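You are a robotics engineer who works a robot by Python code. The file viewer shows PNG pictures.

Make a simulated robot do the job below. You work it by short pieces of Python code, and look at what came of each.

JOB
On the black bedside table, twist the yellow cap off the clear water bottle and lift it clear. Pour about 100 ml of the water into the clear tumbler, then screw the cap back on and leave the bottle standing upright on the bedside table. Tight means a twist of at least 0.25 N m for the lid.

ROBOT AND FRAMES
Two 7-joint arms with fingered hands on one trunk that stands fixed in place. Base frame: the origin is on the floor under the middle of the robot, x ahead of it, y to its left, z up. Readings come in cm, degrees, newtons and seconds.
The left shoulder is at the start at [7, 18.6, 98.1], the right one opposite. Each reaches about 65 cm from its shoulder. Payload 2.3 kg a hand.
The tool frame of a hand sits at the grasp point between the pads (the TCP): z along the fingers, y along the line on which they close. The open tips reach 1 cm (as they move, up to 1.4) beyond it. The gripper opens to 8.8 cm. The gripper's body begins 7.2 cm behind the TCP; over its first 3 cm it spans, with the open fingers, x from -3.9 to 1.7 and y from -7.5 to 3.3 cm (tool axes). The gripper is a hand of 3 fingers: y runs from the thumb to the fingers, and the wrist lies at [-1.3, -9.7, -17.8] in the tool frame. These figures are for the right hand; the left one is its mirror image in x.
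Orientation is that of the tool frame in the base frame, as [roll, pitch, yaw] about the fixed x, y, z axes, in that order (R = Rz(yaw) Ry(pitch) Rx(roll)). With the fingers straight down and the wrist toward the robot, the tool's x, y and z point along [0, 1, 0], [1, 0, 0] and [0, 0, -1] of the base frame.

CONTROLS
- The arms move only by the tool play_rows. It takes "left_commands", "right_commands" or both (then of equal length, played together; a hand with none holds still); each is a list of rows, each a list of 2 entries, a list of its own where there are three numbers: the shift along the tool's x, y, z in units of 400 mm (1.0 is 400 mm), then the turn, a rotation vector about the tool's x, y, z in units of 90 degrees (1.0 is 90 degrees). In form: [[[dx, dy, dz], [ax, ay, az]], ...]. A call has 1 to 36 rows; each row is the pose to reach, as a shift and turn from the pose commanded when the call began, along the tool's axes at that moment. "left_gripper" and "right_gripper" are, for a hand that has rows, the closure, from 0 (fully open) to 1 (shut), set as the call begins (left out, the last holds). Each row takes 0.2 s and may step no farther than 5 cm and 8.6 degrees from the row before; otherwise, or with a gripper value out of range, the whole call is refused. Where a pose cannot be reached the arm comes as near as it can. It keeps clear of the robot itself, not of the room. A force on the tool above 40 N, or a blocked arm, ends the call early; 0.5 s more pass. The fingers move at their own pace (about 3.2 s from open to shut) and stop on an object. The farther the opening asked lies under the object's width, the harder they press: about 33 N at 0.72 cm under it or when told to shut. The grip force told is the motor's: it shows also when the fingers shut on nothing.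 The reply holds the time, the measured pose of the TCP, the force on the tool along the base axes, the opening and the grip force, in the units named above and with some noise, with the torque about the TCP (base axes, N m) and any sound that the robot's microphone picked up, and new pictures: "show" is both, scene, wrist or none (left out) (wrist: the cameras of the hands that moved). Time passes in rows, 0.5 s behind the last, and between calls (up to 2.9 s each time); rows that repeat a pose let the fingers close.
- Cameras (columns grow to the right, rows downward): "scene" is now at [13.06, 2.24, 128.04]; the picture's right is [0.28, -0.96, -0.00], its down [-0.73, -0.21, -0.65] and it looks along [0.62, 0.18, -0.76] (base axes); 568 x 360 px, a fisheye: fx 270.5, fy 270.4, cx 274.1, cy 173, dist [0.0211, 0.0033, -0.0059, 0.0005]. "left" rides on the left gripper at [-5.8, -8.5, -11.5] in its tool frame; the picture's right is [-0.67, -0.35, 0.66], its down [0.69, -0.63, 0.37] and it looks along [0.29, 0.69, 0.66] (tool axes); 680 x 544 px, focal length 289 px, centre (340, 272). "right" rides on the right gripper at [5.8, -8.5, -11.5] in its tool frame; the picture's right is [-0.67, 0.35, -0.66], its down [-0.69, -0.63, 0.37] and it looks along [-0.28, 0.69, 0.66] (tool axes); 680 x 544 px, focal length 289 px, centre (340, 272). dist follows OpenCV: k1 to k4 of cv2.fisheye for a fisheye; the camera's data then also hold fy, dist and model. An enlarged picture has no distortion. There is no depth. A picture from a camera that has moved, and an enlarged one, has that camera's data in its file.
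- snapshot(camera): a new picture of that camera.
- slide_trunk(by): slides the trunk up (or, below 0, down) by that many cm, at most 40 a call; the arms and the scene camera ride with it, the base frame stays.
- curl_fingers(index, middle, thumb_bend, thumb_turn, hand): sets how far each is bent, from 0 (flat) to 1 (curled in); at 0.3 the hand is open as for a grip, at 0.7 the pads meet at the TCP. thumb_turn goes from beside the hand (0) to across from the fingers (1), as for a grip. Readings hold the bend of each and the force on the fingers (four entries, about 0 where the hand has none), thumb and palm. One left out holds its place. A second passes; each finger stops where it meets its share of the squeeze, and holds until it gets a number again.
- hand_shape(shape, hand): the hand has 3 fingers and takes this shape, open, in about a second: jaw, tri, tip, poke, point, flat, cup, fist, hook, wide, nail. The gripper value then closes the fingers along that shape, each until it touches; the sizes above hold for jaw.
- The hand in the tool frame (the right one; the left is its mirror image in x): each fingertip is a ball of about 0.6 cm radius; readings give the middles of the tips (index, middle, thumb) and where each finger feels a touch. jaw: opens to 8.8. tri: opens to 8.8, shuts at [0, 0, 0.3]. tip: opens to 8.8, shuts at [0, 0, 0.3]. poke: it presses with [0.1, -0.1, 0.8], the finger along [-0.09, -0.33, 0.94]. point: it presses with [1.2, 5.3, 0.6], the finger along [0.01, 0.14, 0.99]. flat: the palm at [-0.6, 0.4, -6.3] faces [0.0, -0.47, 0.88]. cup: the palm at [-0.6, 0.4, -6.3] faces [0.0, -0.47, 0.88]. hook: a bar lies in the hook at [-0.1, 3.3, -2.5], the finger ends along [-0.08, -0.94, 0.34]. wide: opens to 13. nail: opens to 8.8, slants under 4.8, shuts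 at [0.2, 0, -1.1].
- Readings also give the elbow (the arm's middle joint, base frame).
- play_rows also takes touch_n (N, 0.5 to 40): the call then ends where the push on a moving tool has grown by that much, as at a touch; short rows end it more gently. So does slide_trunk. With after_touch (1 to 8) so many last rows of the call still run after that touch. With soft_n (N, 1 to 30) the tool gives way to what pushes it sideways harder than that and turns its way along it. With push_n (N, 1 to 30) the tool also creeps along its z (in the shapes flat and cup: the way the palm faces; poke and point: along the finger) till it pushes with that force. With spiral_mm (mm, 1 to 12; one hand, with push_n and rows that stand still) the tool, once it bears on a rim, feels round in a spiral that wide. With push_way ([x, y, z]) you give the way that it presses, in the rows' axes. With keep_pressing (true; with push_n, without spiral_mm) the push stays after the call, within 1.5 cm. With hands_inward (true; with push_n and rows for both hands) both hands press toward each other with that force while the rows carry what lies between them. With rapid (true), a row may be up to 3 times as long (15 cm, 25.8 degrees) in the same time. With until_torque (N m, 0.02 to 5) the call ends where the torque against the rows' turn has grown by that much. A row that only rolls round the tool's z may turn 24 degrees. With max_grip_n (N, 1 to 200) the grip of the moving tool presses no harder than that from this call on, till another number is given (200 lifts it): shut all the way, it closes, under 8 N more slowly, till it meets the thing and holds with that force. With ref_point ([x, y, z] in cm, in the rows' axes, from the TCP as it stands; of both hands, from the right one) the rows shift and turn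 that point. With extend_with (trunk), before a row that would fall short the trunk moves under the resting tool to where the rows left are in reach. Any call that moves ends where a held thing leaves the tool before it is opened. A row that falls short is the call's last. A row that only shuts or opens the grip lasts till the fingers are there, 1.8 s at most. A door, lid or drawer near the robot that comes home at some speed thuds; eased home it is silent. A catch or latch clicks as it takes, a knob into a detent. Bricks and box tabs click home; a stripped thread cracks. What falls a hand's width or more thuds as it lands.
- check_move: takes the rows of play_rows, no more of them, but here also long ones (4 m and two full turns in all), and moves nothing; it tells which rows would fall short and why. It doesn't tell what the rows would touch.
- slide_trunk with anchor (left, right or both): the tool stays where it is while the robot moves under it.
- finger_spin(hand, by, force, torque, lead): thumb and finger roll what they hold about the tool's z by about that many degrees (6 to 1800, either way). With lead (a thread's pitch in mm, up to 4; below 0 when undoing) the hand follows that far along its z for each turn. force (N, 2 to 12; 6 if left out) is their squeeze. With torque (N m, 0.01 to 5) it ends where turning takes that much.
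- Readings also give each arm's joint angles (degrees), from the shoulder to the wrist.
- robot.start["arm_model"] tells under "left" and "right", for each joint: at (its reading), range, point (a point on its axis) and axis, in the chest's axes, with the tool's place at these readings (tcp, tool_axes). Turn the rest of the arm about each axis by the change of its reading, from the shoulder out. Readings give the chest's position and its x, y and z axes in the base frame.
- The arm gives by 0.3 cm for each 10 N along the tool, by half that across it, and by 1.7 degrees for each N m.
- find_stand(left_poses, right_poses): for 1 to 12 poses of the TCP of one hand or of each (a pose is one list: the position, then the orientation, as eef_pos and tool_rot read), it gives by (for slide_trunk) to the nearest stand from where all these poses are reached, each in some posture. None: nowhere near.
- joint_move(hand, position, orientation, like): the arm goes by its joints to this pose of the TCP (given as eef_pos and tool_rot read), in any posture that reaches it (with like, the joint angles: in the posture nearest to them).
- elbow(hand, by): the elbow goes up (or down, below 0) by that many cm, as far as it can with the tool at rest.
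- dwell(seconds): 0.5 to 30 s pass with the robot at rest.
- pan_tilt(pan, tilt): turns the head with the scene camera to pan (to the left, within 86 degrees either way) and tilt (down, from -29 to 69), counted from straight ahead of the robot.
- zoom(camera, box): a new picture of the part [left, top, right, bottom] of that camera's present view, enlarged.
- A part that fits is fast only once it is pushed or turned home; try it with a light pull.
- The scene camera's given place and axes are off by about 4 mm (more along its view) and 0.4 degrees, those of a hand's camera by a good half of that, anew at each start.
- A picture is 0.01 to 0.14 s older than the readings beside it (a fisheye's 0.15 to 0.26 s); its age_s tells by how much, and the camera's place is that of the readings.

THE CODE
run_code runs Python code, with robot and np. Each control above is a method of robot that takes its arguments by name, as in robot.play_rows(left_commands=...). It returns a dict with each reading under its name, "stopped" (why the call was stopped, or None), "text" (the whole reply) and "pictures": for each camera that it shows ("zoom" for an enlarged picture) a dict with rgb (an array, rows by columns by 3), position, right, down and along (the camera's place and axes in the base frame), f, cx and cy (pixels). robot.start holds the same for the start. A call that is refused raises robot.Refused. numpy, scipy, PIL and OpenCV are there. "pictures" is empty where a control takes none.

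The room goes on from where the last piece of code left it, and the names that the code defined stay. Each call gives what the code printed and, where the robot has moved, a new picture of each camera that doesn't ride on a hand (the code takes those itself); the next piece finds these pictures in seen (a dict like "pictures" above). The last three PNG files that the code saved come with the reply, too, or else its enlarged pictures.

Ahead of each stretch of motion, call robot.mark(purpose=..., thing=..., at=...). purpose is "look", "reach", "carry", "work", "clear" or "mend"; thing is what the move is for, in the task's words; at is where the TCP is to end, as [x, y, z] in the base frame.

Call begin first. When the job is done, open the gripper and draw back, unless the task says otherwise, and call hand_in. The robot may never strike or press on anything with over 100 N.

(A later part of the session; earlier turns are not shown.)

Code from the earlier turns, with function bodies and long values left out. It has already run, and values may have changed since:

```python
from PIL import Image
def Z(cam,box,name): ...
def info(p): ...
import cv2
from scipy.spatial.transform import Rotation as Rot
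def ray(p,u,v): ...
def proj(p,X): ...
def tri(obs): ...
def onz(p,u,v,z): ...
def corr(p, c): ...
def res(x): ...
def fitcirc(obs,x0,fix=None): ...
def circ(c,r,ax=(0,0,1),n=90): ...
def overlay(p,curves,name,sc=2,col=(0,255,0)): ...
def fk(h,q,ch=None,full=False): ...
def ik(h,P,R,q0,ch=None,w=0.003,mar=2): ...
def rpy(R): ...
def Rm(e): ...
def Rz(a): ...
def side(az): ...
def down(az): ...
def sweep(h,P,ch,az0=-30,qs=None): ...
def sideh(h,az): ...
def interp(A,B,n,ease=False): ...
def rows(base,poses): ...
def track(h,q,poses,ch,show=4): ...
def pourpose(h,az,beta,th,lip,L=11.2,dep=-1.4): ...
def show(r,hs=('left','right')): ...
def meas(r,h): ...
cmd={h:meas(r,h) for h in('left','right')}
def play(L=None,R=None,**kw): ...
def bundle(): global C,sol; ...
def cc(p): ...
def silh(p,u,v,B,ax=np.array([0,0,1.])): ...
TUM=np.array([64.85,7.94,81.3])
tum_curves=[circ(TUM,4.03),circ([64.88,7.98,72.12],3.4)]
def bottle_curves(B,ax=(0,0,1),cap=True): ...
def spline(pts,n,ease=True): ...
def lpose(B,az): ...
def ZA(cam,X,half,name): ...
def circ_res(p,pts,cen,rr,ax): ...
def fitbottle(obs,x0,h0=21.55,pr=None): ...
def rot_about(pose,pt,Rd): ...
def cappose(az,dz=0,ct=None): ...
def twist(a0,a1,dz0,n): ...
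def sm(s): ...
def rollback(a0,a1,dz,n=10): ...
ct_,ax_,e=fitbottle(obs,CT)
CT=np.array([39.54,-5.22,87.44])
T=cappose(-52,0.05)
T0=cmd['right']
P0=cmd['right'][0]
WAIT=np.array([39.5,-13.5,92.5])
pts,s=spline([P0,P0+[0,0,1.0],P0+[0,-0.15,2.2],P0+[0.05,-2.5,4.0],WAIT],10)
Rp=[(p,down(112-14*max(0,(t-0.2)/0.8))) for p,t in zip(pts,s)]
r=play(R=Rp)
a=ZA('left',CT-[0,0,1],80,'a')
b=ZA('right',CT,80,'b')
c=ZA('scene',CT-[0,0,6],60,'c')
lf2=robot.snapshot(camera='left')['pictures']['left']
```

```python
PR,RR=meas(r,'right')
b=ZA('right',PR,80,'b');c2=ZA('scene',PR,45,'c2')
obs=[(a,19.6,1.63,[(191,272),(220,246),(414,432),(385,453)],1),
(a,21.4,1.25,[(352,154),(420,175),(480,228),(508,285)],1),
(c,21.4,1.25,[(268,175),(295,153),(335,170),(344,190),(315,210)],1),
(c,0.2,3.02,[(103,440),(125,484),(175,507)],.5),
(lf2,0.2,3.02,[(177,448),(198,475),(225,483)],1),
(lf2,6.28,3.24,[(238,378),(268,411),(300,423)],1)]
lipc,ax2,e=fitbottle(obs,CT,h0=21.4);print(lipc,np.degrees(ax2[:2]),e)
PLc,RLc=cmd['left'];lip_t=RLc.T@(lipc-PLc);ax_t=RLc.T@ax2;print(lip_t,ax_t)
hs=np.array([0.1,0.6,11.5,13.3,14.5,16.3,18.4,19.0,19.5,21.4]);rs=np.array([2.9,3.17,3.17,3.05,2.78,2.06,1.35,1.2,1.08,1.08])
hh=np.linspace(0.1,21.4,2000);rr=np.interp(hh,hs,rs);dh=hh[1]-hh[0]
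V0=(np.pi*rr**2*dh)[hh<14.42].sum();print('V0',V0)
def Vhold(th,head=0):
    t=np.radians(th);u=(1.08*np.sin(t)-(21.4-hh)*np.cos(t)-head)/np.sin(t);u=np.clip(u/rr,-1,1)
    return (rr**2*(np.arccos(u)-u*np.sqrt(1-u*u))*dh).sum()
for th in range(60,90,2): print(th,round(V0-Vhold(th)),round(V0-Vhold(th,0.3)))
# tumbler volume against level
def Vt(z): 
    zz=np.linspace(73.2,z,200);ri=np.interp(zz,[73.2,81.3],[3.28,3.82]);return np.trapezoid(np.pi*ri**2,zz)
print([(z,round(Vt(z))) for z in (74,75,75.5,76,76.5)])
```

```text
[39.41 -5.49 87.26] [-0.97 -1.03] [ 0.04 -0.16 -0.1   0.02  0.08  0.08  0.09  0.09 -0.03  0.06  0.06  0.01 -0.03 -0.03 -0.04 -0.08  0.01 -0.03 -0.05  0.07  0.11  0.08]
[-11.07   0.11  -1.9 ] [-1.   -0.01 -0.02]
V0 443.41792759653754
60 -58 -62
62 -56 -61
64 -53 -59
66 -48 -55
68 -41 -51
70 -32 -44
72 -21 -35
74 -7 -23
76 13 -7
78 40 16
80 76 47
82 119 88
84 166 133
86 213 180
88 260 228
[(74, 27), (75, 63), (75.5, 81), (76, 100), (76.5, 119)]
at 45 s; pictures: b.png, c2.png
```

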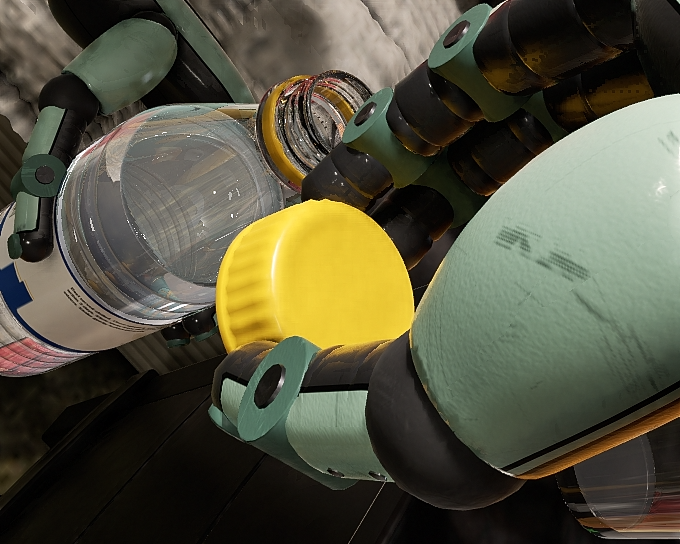

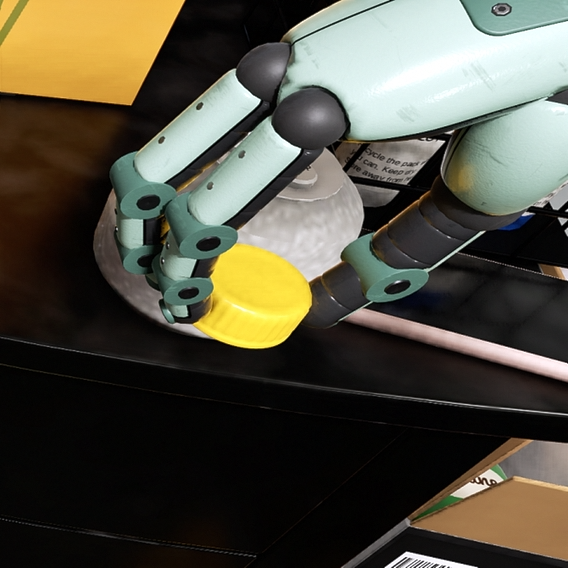

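```python
lip_t=np.array([-11.08,0.18,-1.92]);ax_t=np.array([-1,-0.005,-0.022]);ax_t/=np.linalg.norm(ax_t)
def upR(az):
    R=sideh('left',az);return Rot.from_rotvec(np.cross(R@ax_t,[0,0,1])).as_matrix()@R
def ppose(lip,az,th,beta=20):
    R0=upR(az);a=np.radians(az-90+beta);d=np.array([np.cos(a),np.sin(a),0])
    Rt=Rot.from_rotvec(np.cross([0,0,1],d)*np.radians(th)).as_matrix()
    return (np.array(lip)-Rt@(R0@lip_t+1.15*d),Rt@R0)
bp=np.vstack([circ(lip_t+ax_t*(h-21.4),r_+0.08,ax_t,24) for h,r_ in zip(np.linspace(0,21.4,22),np.interp(np.linspace(0,21.4,22),hs,rs))])
hp=np.array([[x,y,z] for x in(-2,2.4) for y,z in((-4,0.8),(4,0.8),(-4.6,-4),(4.5,-4),(-4.4,-7),(3.3,-7))]+[[x,y,z] for x in(-1.7,3.9) for y in(-7.5,3.3) for z in(-7.2,-10.2)]+[[-5.8+x,-8.5+y,-11.5+z] for x in(-2.5,2) for y in(-3.5,1) for z in(-3.5,1)])
wa=np.array([0,.608,.794]);hp=np.vstack([hp]+[circ(np.array([1.3,-9.7,-17.8])+wa*t,4,wa,16) for t in(-2,0,3,6,8)])
def clear(pose):
    o=[]
    for pts in(bp,hp):
        X=pose[0]+pts@pose[1].T
        dt=np.linalg.norm(np.maximum(0,np.c_[55.5-X[:,0],X[:,1]-22.5,X[:,2]-72.2]),axis=1).min()
        dg=np.hypot(np.maximum(0,np.hypot(X[:,0]-TUM[0],X[:,1]-TUM[1])-4.05),np.maximum(0,X[:,2]-81.3)).min()
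        o+=[dt,dg]
    return np.round(o,1)
AZP=-15
LIP=TUM+[-0.1,1.2,2.0]
a_=np.radians(-68-70);l0_=cmd['left'][0]+cmd['left'][1]@lip_t+1.15*np.array([np.cos(a_),np.sin(a_),0])
n=26
pts,s=spline([l0_,[44,-2,90.5],[54,4,91],[62,8.3,87.5],LIP+[0,0,1.2]],n)
ths=66*np.interp(s,[0,.2,.5,.8,1],[0,.1,.42,.78,1]);azs=-68+(AZP+68)*s
Lp=[ppose(p,az,th) for p,az,th in zip(pts,azs,ths)]
for p,th,P in zip(pts,ths,Lp): print(p,round(th),P[0],clear(P))
fin=[ppose(LIP,AZP,t) for t in(74,80,86)]
print([clear(P) for P in fin])
print(robot.check_move(left_commands=rows(cmd['left'],Lp+fin))['text'])
```

```text
[38.72 -6.13 87.35] 0 [40.   -6.98 76.23] [12.7 21.2 11.6 20.1]
[39.   -5.9  87.55] 1 [40.35 -6.68 76.44] [12.3 20.7 11.3 19.7]
[39.45 -5.52 87.87] 1 [40.91 -6.19 76.77] [11.7 19.9 10.8 19. ]
[40.06 -5.02 88.3 ] 2 [41.66 -5.52 77.21] [10.9 18.9 10.2 18.2]
[40.82 -4.4  88.81] 3 [42.58 -4.7  77.73] [ 9.9 17.6  9.5 17.1]
[41.72 -3.69 89.38] 4 [43.65 -3.74 78.32] [ 8.7 16.1  8.8 16. ]
[42.76 -2.9  89.95] 6 [44.86 -2.66 78.92] [ 7.5 14.5  8.2 14.3]
[43.94 -2.04 90.48] 8 [46.31 -1.32 79.53] [ 5.9 12.4  7.6 12.3]
[45.26 -1.15 90.91] 12 [47.97  0.25 80.11] [ 4.1 10.   7.2 10.1]
[46.72 -0.23 91.22] 16 [49.72  1.91 80.61] [2.2 7.7 7.3 7.8]
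[48.29  0.71 91.39] 20 [51.5   3.64 81.04] [0.4 5.6 7.7 5.7]
[49.93  1.67 91.43] 24 [53.28  5.41 81.38] [0.  4.  6.7 3.9]
[51.62  2.64 91.33] 28 [55.02  7.19 81.65] [0.  3.1 5.8 2.8]
[53.32  3.61 91.12] 32 [56.71  9.05 81.91] [0.  2.3 5.5 2.6]
[54.99  4.58 90.8 ] 37 [58.28 10.87 82.11] [0.4 1.7 5.6 3.4]
[56.6   5.52 90.39] 41 [59.7  12.6  82.25] [0.9 1.5 5.6 2.6]
[58.11  6.38 89.86] 45 [60.95 14.18 82.31] [1.3 1.7 5.6 1.6]
[59.48  7.13 89.23] 49 [62.02 15.56 82.27] [1.7 1.8 5.1 1.2]
[60.71  7.74 88.5 ] 53 [62.91 16.69 82.1 ] [2.3 1.9 4.5 1.5]
[61.77  8.21 87.7 ] 56 [63.62 17.58 81.81] [2.8 1.9 4.  2. ]
[62.66  8.54 86.87] 59 [64.18 18.25 81.45] [3.3 1.9 3.5 2.6]
[63.39  8.77 86.1 ] 61 [64.6  18.74 81.08] [3.6 1.8 3.1 3.1]
[63.97  8.93 85.43] 63 [64.92 19.09 80.76] [3.7 1.5 2.8 3.5]
[64.39  9.05 84.93] 65 [65.15 19.34 80.51] [3.7 1.4 2.6 3.8]
[64.66  9.12 84.61] 66 [65.29 19.48 80.36] [3.7 1.2 2.5 4. ]
[64.75  9.14 84.5 ] 66 [65.34 19.53 80.3 ] [3.7 1.1 2.4 4. ]
[array([4.9, 0.9, 3. , 5. ]), array([6.5, 1.2, 4.4, 5.5]), array([8.1, 1.5, 4.8, 6. ])]
every row is in reach
left fingertips at the last pose, as now bent (base frame): [[66.6, 20.2, 85.6], [66.5, 21.6, 85.5], [64.5, 20.0, 80.1]]
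at 45 s; pictures: scene
```

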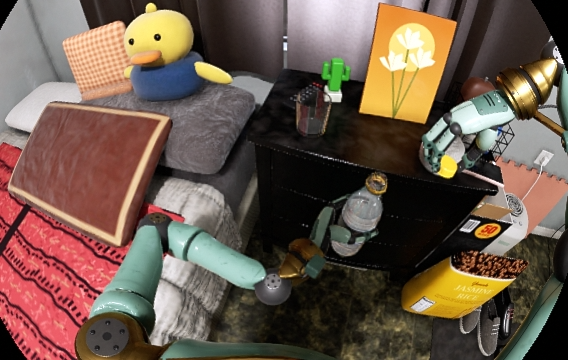

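```python
LIP=TUM+[-0.1,1.4,2.5]
n=28
pts,s=spline([l0_,[43,-1.5,92.5],[53,5.5,95.5],[61.5,9,91],LIP+[0,0,1.8]],n)
ths=66*np.interp(s,[0,.2,.5,.8,1],[0,.08,.38,.76,1]);azs=-68+(AZP+68)*s
Lp=[ppose(p,az,th) for p,az,th in zip(pts,azs,ths)]
print(np.array([clear(P) for P in Lp]).T)
fin=[ppose(LIP,AZP,t) for t in(74,80,86)]
print([clear(P) for P in fin])
print(robot.check_move(left_commands=rows(cmd['left'],Lp+fin))['text'])
LpOut=list(Lp)
t_empty=ZA('scene',TUM-[0,0,4.5],32,'t0');info(t_empty)
overlay(cc(t_empty),tum_curves+[circ([64.88,7.98,73.2],3.28)],'t0')
tl=ZA('left',TUM-[0,0,4.5],70,'tl');overlay(cc(tl),tum_curves+[circ([64.88,7.98,73.2],3.28)],'tl')
```

```text
[[12.7 12.4 12.  11.5 10.8 10.   9.   8.   6.5  5.   3.8  3.3  3.3  3.4  3.8  4.2  4.5  4.6  4.6  4.8  5.   5.1  5.1  5.1  5.   4.9  4.8  4.8]
 [21.3 20.9 20.3 19.5 18.5 17.4 16.1 14.6 12.6 10.4  8.4  6.5  5.1  4.2  3.7  3.7  4.   4.3  4.5  4.4  4.1  3.8  3.3  3.   2.6  2.3  2.2  2.1]
 [11.7 11.5 11.2 10.8 10.5 10.1  9.9  9.8  9.7 10.  10.5 11.2 10.5 10.   9.8  9.7  9.5  8.8  7.9  7.1  6.4  5.7  5.   4.5  4.1  3.8  3.6  3.5]
 [20.1 19.8 19.4 18.7 17.9 17.1 15.8 14.3 12.3 10.3  8.3  6.7  5.7  5.4  5.8  4.5  3.7  3.7  3.2  2.7  2.6  2.9  3.3  3.6  3.9  4.1  4.2  4.2]]
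[array([5.4, 1.3, 3.5, 5.2]), array([7.1, 1.7, 4.8, 5.7]), array([8.6, 2. , 5.2, 6.2])]
every row is in reach
left fingertips at the last pose, as now bent (base frame): [[66.6, 20.4, 86.1], [66.4, 21.8, 86.0], [64.5, 20.3, 80.6]]
{'position': [13.2, 2.11, 116.07], 'right': [0.2808, -0.9598, -0.0025], 'down': [-0.7328, -0.2127, -0.6464], 'along': [0.6199, 0.1833, -0.763], 'f': 2118.9, 'cx': -29.6, 'cy': 767.6, 'age_s': 0.218, 'cam': 's'} (568, 568, 3)
at 45 s; pictures: scene, t0.png, tl.png
```

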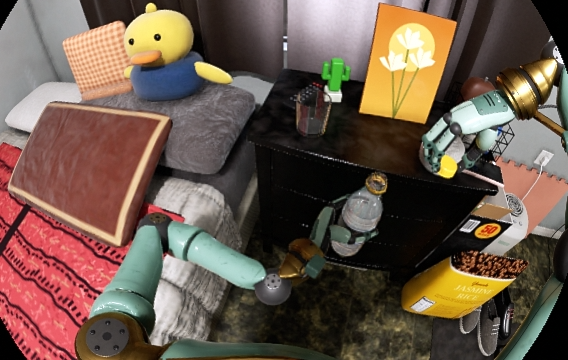

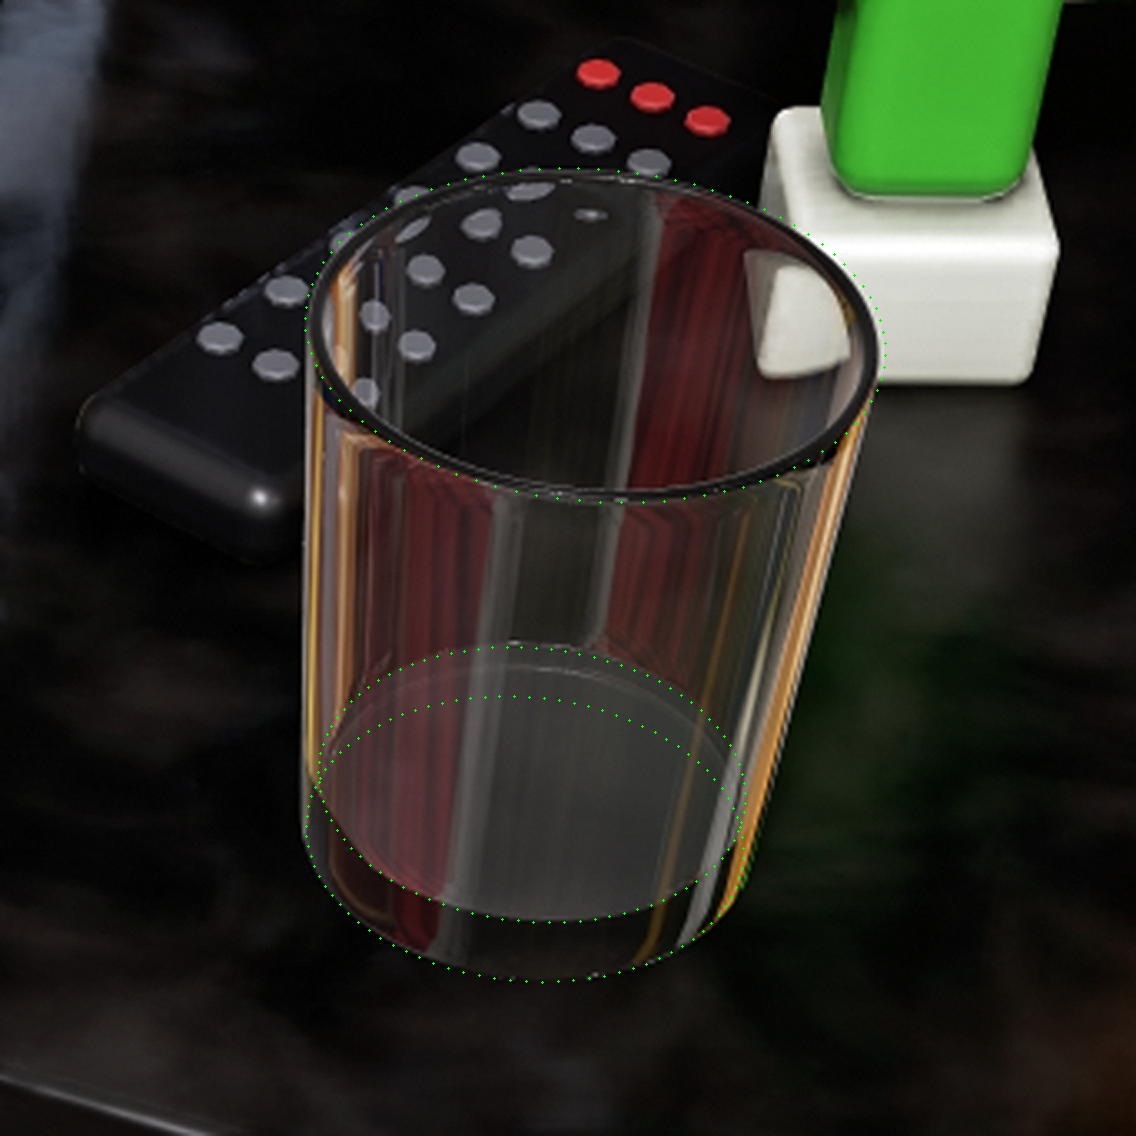

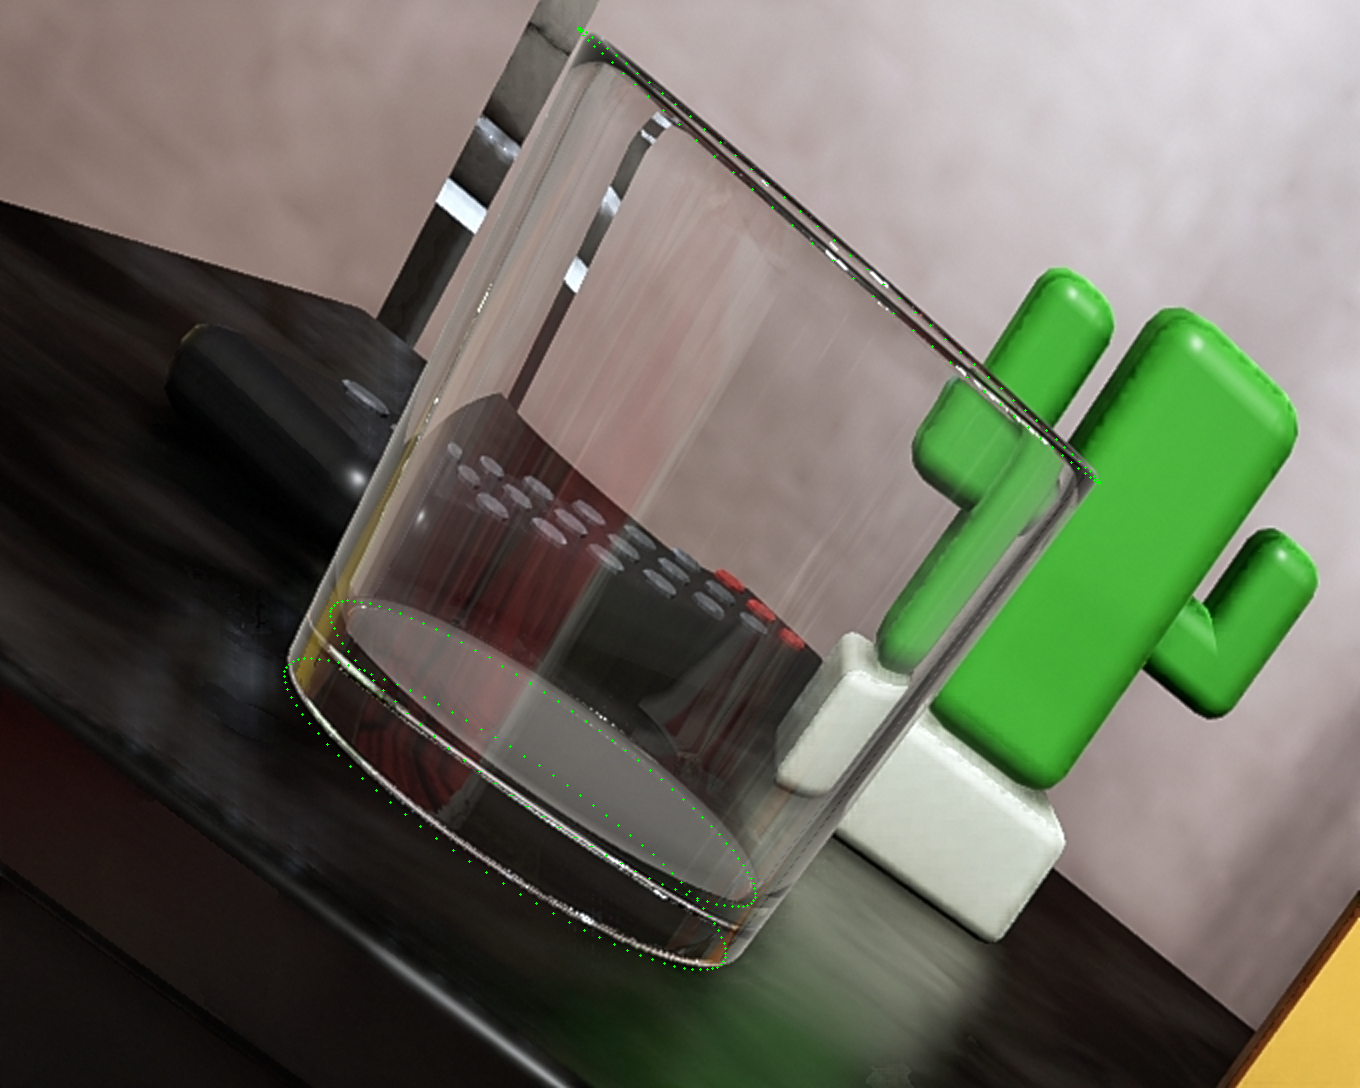

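```python
robot.mark(purpose='carry',thing='clear water bottle',at=LpOut[-1][0].round(1).tolist())
r=play(L=LpOut);show(r,['left'])
r=robot.dwell(seconds=2);print(r['left_mean force'],r['left_moment'],r['right_mean force'],r['right_gripper_force'])
W0=r['left_mean force'][2]
def lipnow(r):
    P,R=meas(r,'left');return P+R@lip_t,R@ax_t
def look_pour(r,levels=()):
    l,ax=lipnow(r);cur=tum_curves+[circ(l,1.25,ax)]+[circ([64.87,7.96,z],np.interp(z,[73.25,81.3],[3.22,3.78])) for z in levels]
    global zsP,lfP
    zsP=ZA('scene',TUM+[0,3,-1],48,'zs');overlay(cc(zsP),cur,'zs')
    lfP=robot.snapshot(camera='left')['pictures']['left'];lfP['cam']='l';overlay(cc(lfP),cur,'l')
look_pour(r)
```

```text
left err [0.04 0.06 0.15] [-0.2   0.28 -0.04]
stopped: None t 50.9
left {'eef_pos': [65.38, 19.79, 81.55], 'tool_rot': [110.9, 24.0, 96.5], 'wrist_force': [-0.1, -0.2, -5.9], 'moment': [-0.14, -0.06, 0.02], 'opening': 4.3, 'gripper_force': 28.1, 'shape': 'jaw', 'bend': [0.49, 0.49, 0.55, 1.0], 'finger forces': [23.8, 9.8, 0.0, 0.1, 35.3, 0.1], 'fingertips': [[-0.52, 2.9, 0.3], [0.95, 2.93, 0.36], [-0.04, -2.85, 0.14]], 'touch': [[-0.55, 3.15, -1.26], [1.02, 2.62, 0.14], [-0.01, -2.89, -0.81]], 'joint angles': [85.5, 31.7, 78.0, 70.6, -26.7, 59.8, -37.3], 'elbow': [27.52, 28.7, 83.77]}
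{"left joints allow a turn about the tool's z of": [120.0, -120.0], 'trunk travel left (down, up)': [-41.9, 42.1], 'chest position': [0.67, 0.15, 86.19], 'head pan, tilt': [16.3, 49.4]}
[0.23, 0.08, -4.7] [-0.13, -0.06, 0.03] [0.04, 0.2, 0.06] 12.2
at 53 s; pictures: scene, zs.png, l.png
```

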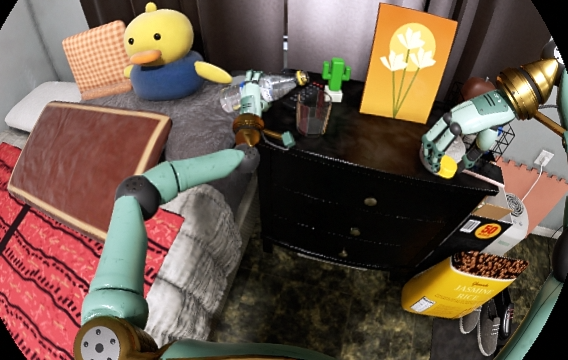

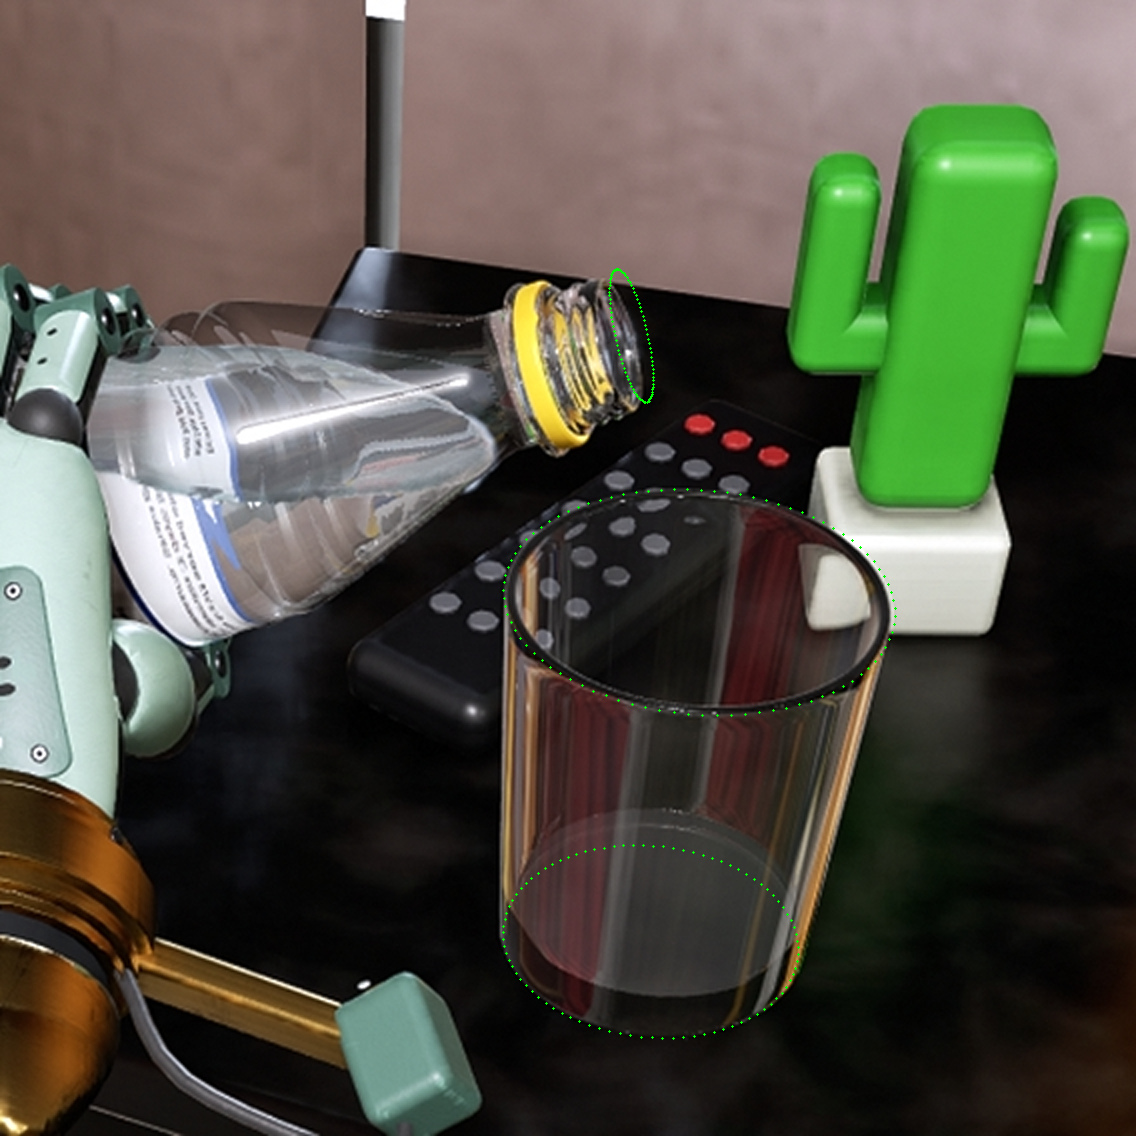

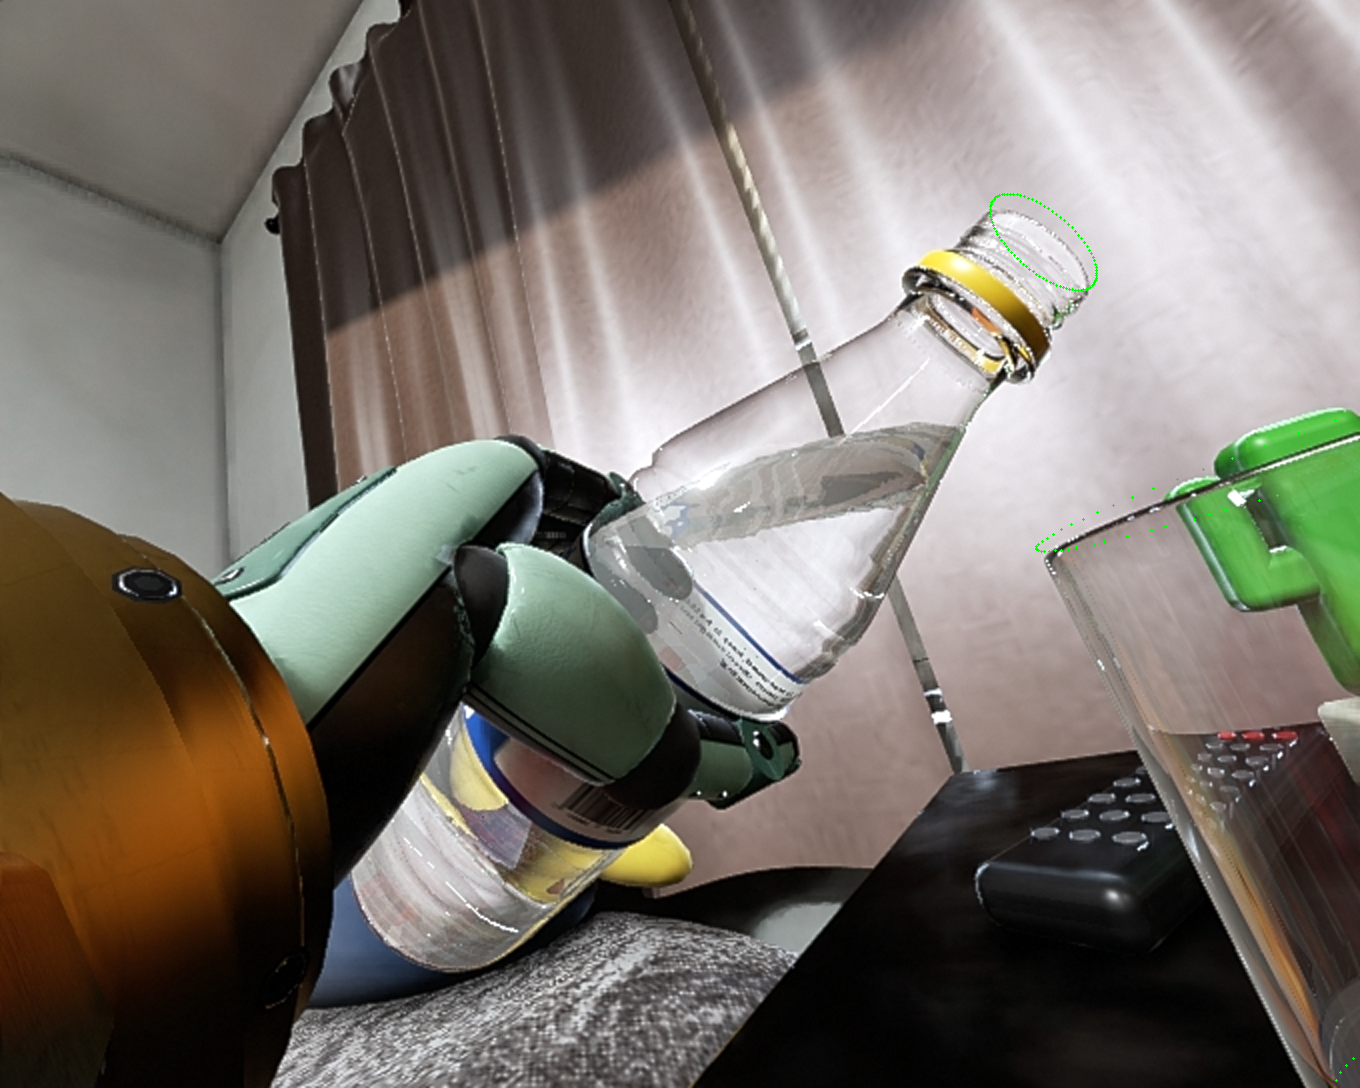

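```python
LIP0=LIP+[0,0,1.8];LIP=TUM+[-0.05,1.05,2.4]
ths=np.r_[67,68.5,70,71.5,73,74,np.arange(74.5,79.01,0.5)]
Lp=[ppose(LIP0+(LIP-LIP0)*min(1,(t-66)/8),AZP,t) for t in ths]
robot.mark(purpose='work',thing='clear water bottle',at=Lp[-1][0].round(1).tolist())
r=play(L=Lp+[Lp[-1]]*5);show(r,['left']);print([l for l in r['text'].split('\n') if not l.startswith(('left','right','chest','head','trunk'))])
look_pour(r,(76.15,))
```

```text
left err [-0.13  0.1  -0.13] [-0.18  0.13 -0.13]
stopped: None t 57.2
left {'eef_pos': [65.2, 20.16, 81.8], 'tool_rot': [110.4, 11.0, 96.2], 'wrist_force': [-0.9, 0.5, -4.3], 'mean force': [-0.08, -0.14, -4.72], 'moment': [-0.08, -0.12, 0.05], 'opening': 4.29, 'gripper_force': 28.2, 'shape': 'jaw', 'bend': [0.49, 0.49, 0.55, 1.0], 'finger forces': [23.9, 9.7, 0.0, 0.0, 35.4, 0.0], 'fingertips': [[-0.52, 2.9, 0.3], [0.95, 2.93, 0.36], [-0.04, -2.85, 0.14]], 'touch': [[-0.68, 3.19, -1.17], [1.05, 2.59, 0.09], [0.06, -2.89, -0.84]], 'joint angles': [89.0, 33.2, 72.9, 71.7, -28.5, 57.6, -45.0], 'elbow': [27.28, 29.38, 85.04]}
{"left joints allow a turn about the tool's z of": [120.0, -110.0], 'trunk travel left (down, up)': [-41.9, 42.1], 'chest position': [0.67, 0.16, 86.19], 'head pan, tilt': [16.3, 49.4]}
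['clock: 57.2']
at 58 s; pictures: scene, zs.png, l.png
```

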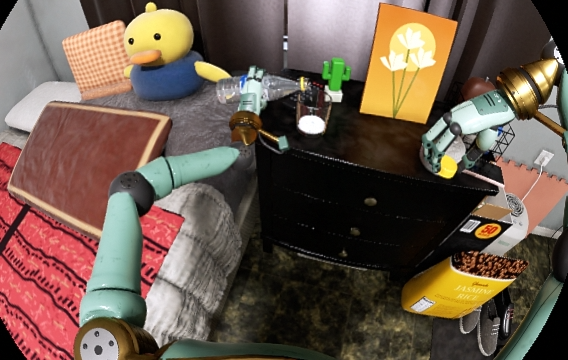

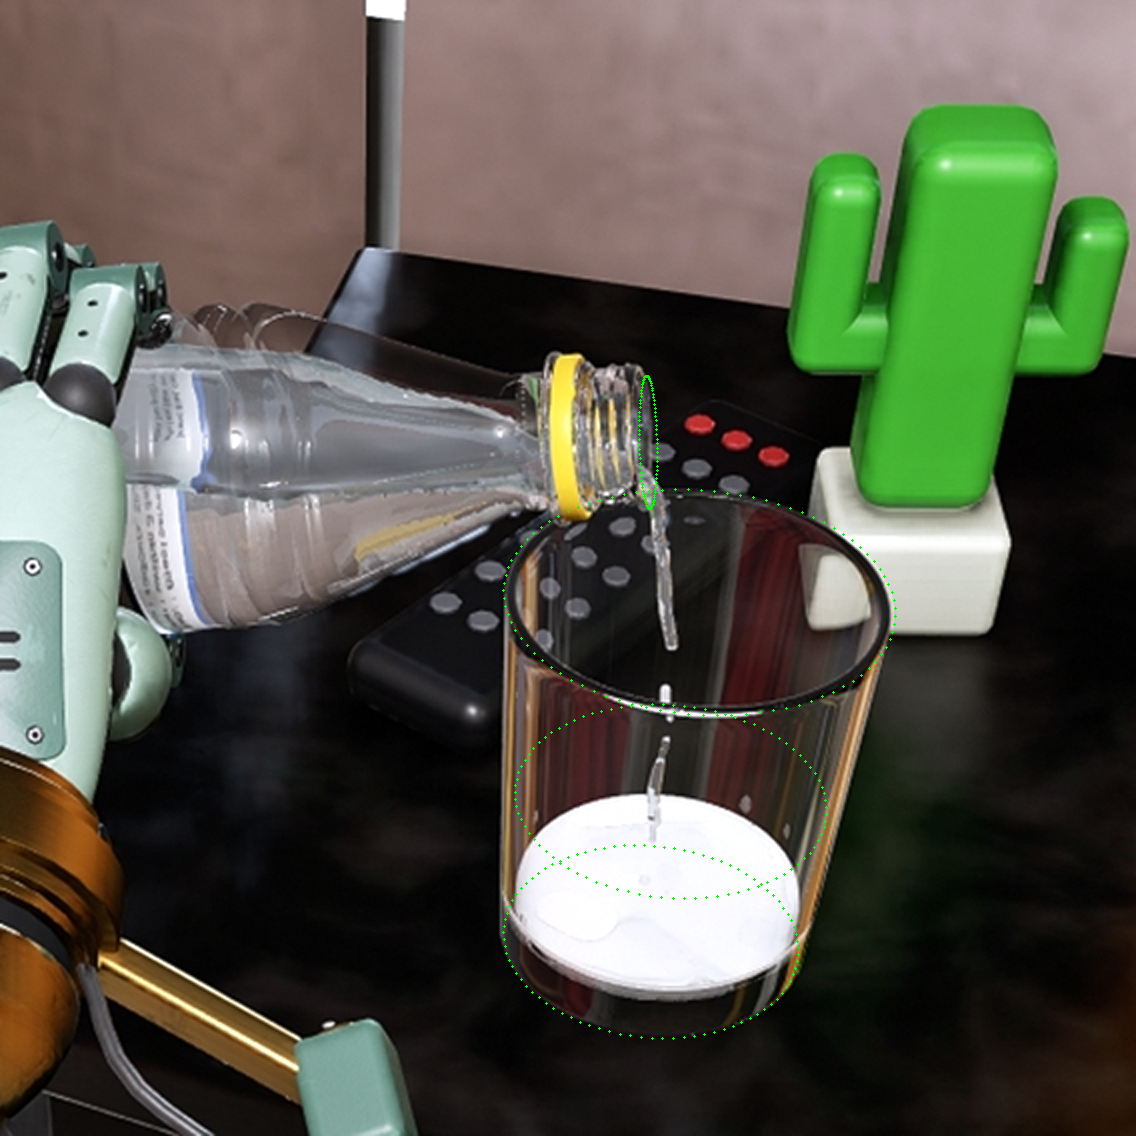

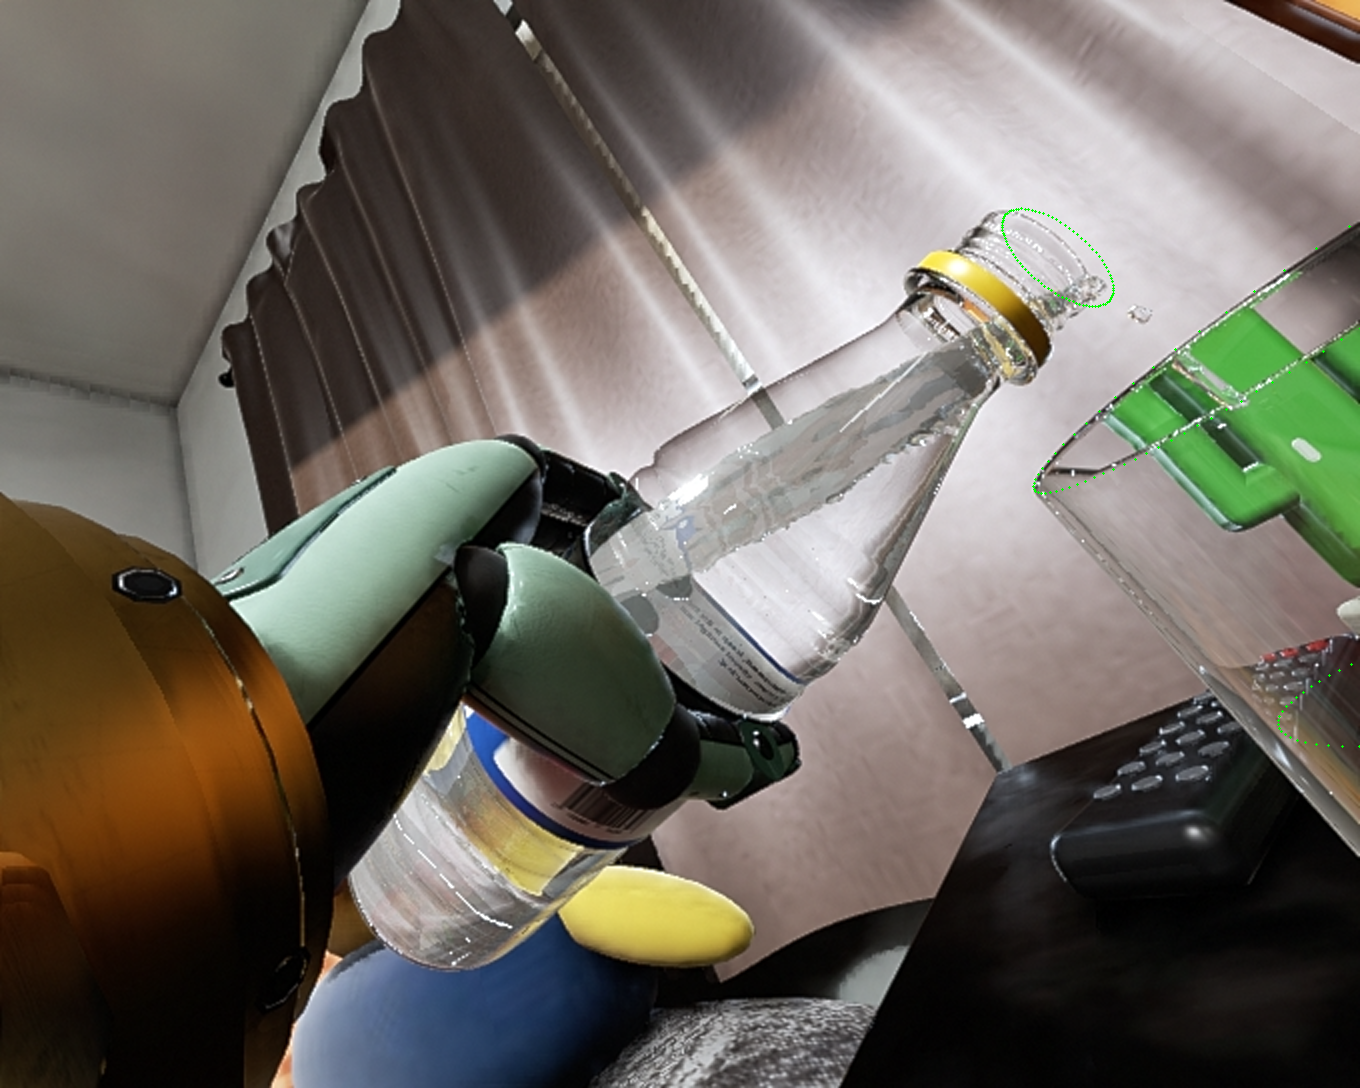

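```python
def rin(z): return np.interp(z,[73.25,81.3],[3.22,3.78])
def Vt(z):
    zz=np.linspace(73.25,z,200);return np.trapezoid(np.pi*rin(zz)**2,zz)
def level(p):
    g=cv2.GaussianBlur(p['rgb'].astype(np.float32).min(2),(0,0),1);q=cc(p);best=[]
    for z in np.arange(73.3,79,0.02):
        s=0
        for k,sg in((0.93,1),(1.07,-1)):
            uv=proj(q,circ([64.87,8.0,z],rin(z)*k)).astype(np.float32)
            s+=sg*cv2.remap(g,uv[:,:1].copy(),uv[:,1:].copy(),cv2.INTER_LINEAR).mean()
        best.append((s,z))
    s,z=max(best);return round(z,2),round(Vt(z)),round(float(s))
print(level(zsP))
z=ZA('scene',TUM+[0,3,-1],48,'zs');print(level(z))
Lp=[ppose(LIP,AZP,t) for t in np.arange(79.5,82.01,0.5)]
r=play(L=Lp+[Lp[-1]]*4);print(r['clock'],r['left_mean force'])
look_pour(r,(76.15,));print(level(zsP))
```

```text
(np.float64(73.64), 13, 132)
(np.float64(73.78), 17, 136)
left err [0.09 0.11 0.01] [-0.29  0.19 -0.12]
63.4 [-0.32, 0.2, -4.2]
(np.float64(74.6), 45, 88)
at 64 s; pictures: scene, zs.png, l.png
```

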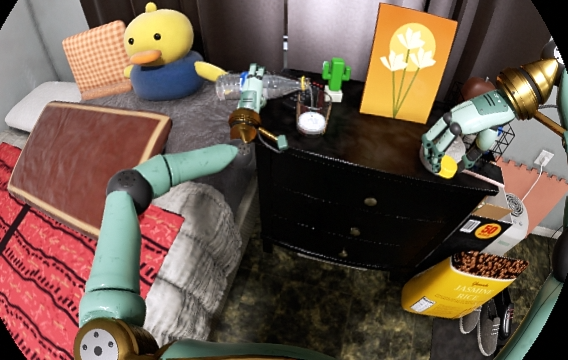

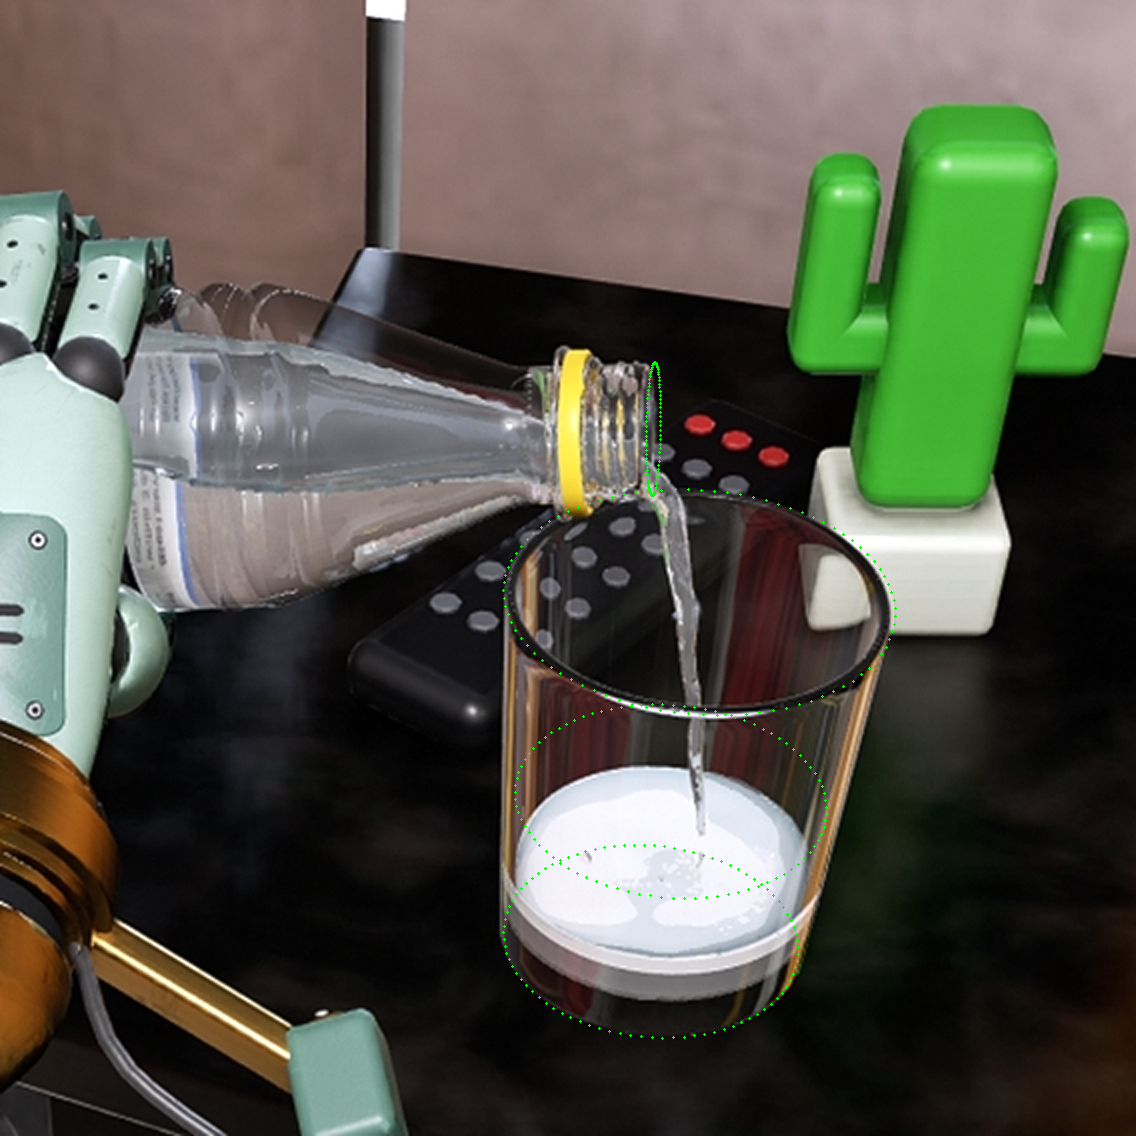

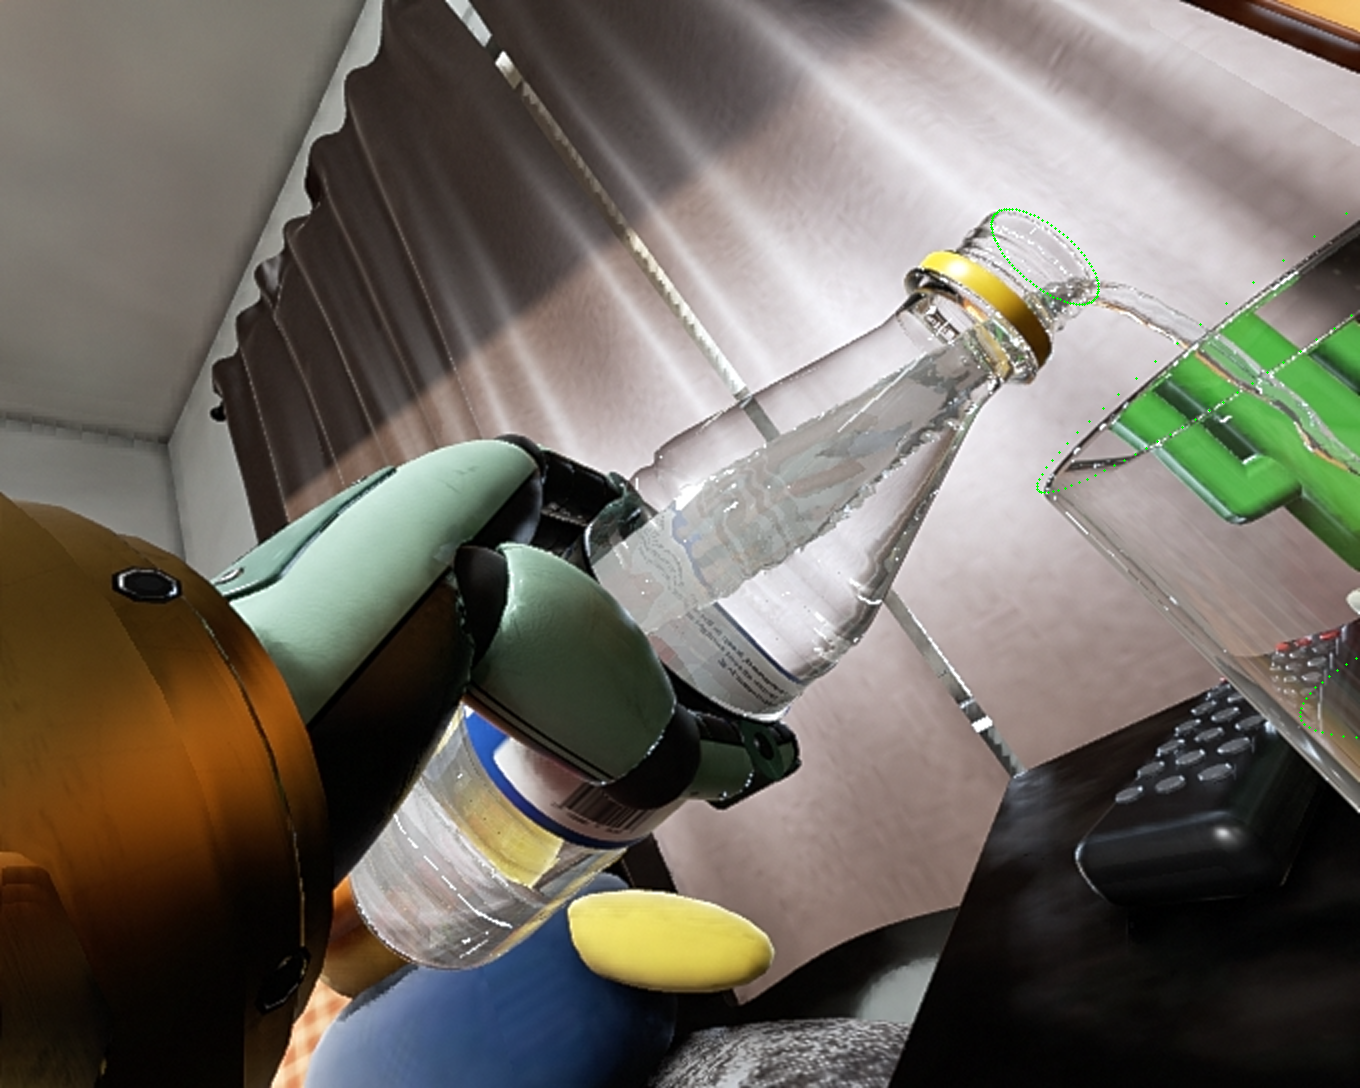

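```python
def level(p):
    g=cv2.GaussianBlur(p['rgb'].astype(np.float32).min(2),(0,0),1);q=cc(p);best=[]
    t=np.radians(np.linspace(-50,50,40))
    for z in np.arange(73.3,78,0.02):
        s=0
        for k,sg in((0.95,1),(1.05,-1)):
            X=np.c_[64.87+rin(z)*k*np.cos(t),8.0+rin(z)*k*np.sin(t),np.full(40,z)]
            uv=proj(q,X).astype(np.float32)
            s+=sg*cv2.remap(g,uv[:,:1].copy(),uv[:,1:].copy(),cv2.INTER_LINEAR).mean()
        best.append((s,z))
    s,z=max(best);return round(float(z),2),round(Vt(z)),round(float(s))
print('before',level(zsP))
def lv():
    p=robot.zoom(camera='scene',box=[282,78,346,142])['pictures']['zoom'];p['cam']='s';return level(p)
v=lv();print(v)
th=82.0;vprev=v[1]
for i in range(8):
    if v[1]>=94: break
    th1=min(84.0,th+1.0)
    nrow=4 if v[1]<84 else 1
    r=play(L=[ppose(LIP,AZP,t) for t in np.linspace(th,th1 if nrow>1 else th,nrow+1)[1:]]);th=th1 if nrow>1 else th
    v=lv();print(r['clock'],th,v,r['left_wrist_force'])
ths=th+(68-th)*np.array([.15,.35,.55,.72,.86,.95,1])
r=play(L=[ppose(LIP+[0,0,1.6*max(0,(76-t)/8)],AZP,t) for t in ths])
r=robot.dwell(seconds=2);print(r['left_mean force'],W0)
look_pour(r,(76.15,));print(level(zsP),lv())
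```

```text
before (74.52, 43, 138)
(75.22, 67, 167)
left err [-0.01  0.12 -0.08] [-0.18  0.12 -0.11]
68.4 83.0 (75.32, 70, 177) [0.8, 1.2, -4.0]
left err [-0.01  0.11 -0.15] [-0.14 -0.25 -0.26]
69.4 84.0 (75.6, 80, 98) [0.4, 0.0, -4.2]
left err [-0.    0.11 -0.1 ] [-0.14 -0.25 -0.26]
70.4 84.0 (76.02, 96, 123) [0.2, 0.3, -3.9]
left err [-0.03  0.12 -0.03] [-0.08  0.07 -0.01]
[-0.01, 0.2, -3.99] -4.7
(76.0, 95, 128) (76.0, 95, 136)
at 74 s; pictures: scene, zs.png, l.png
```

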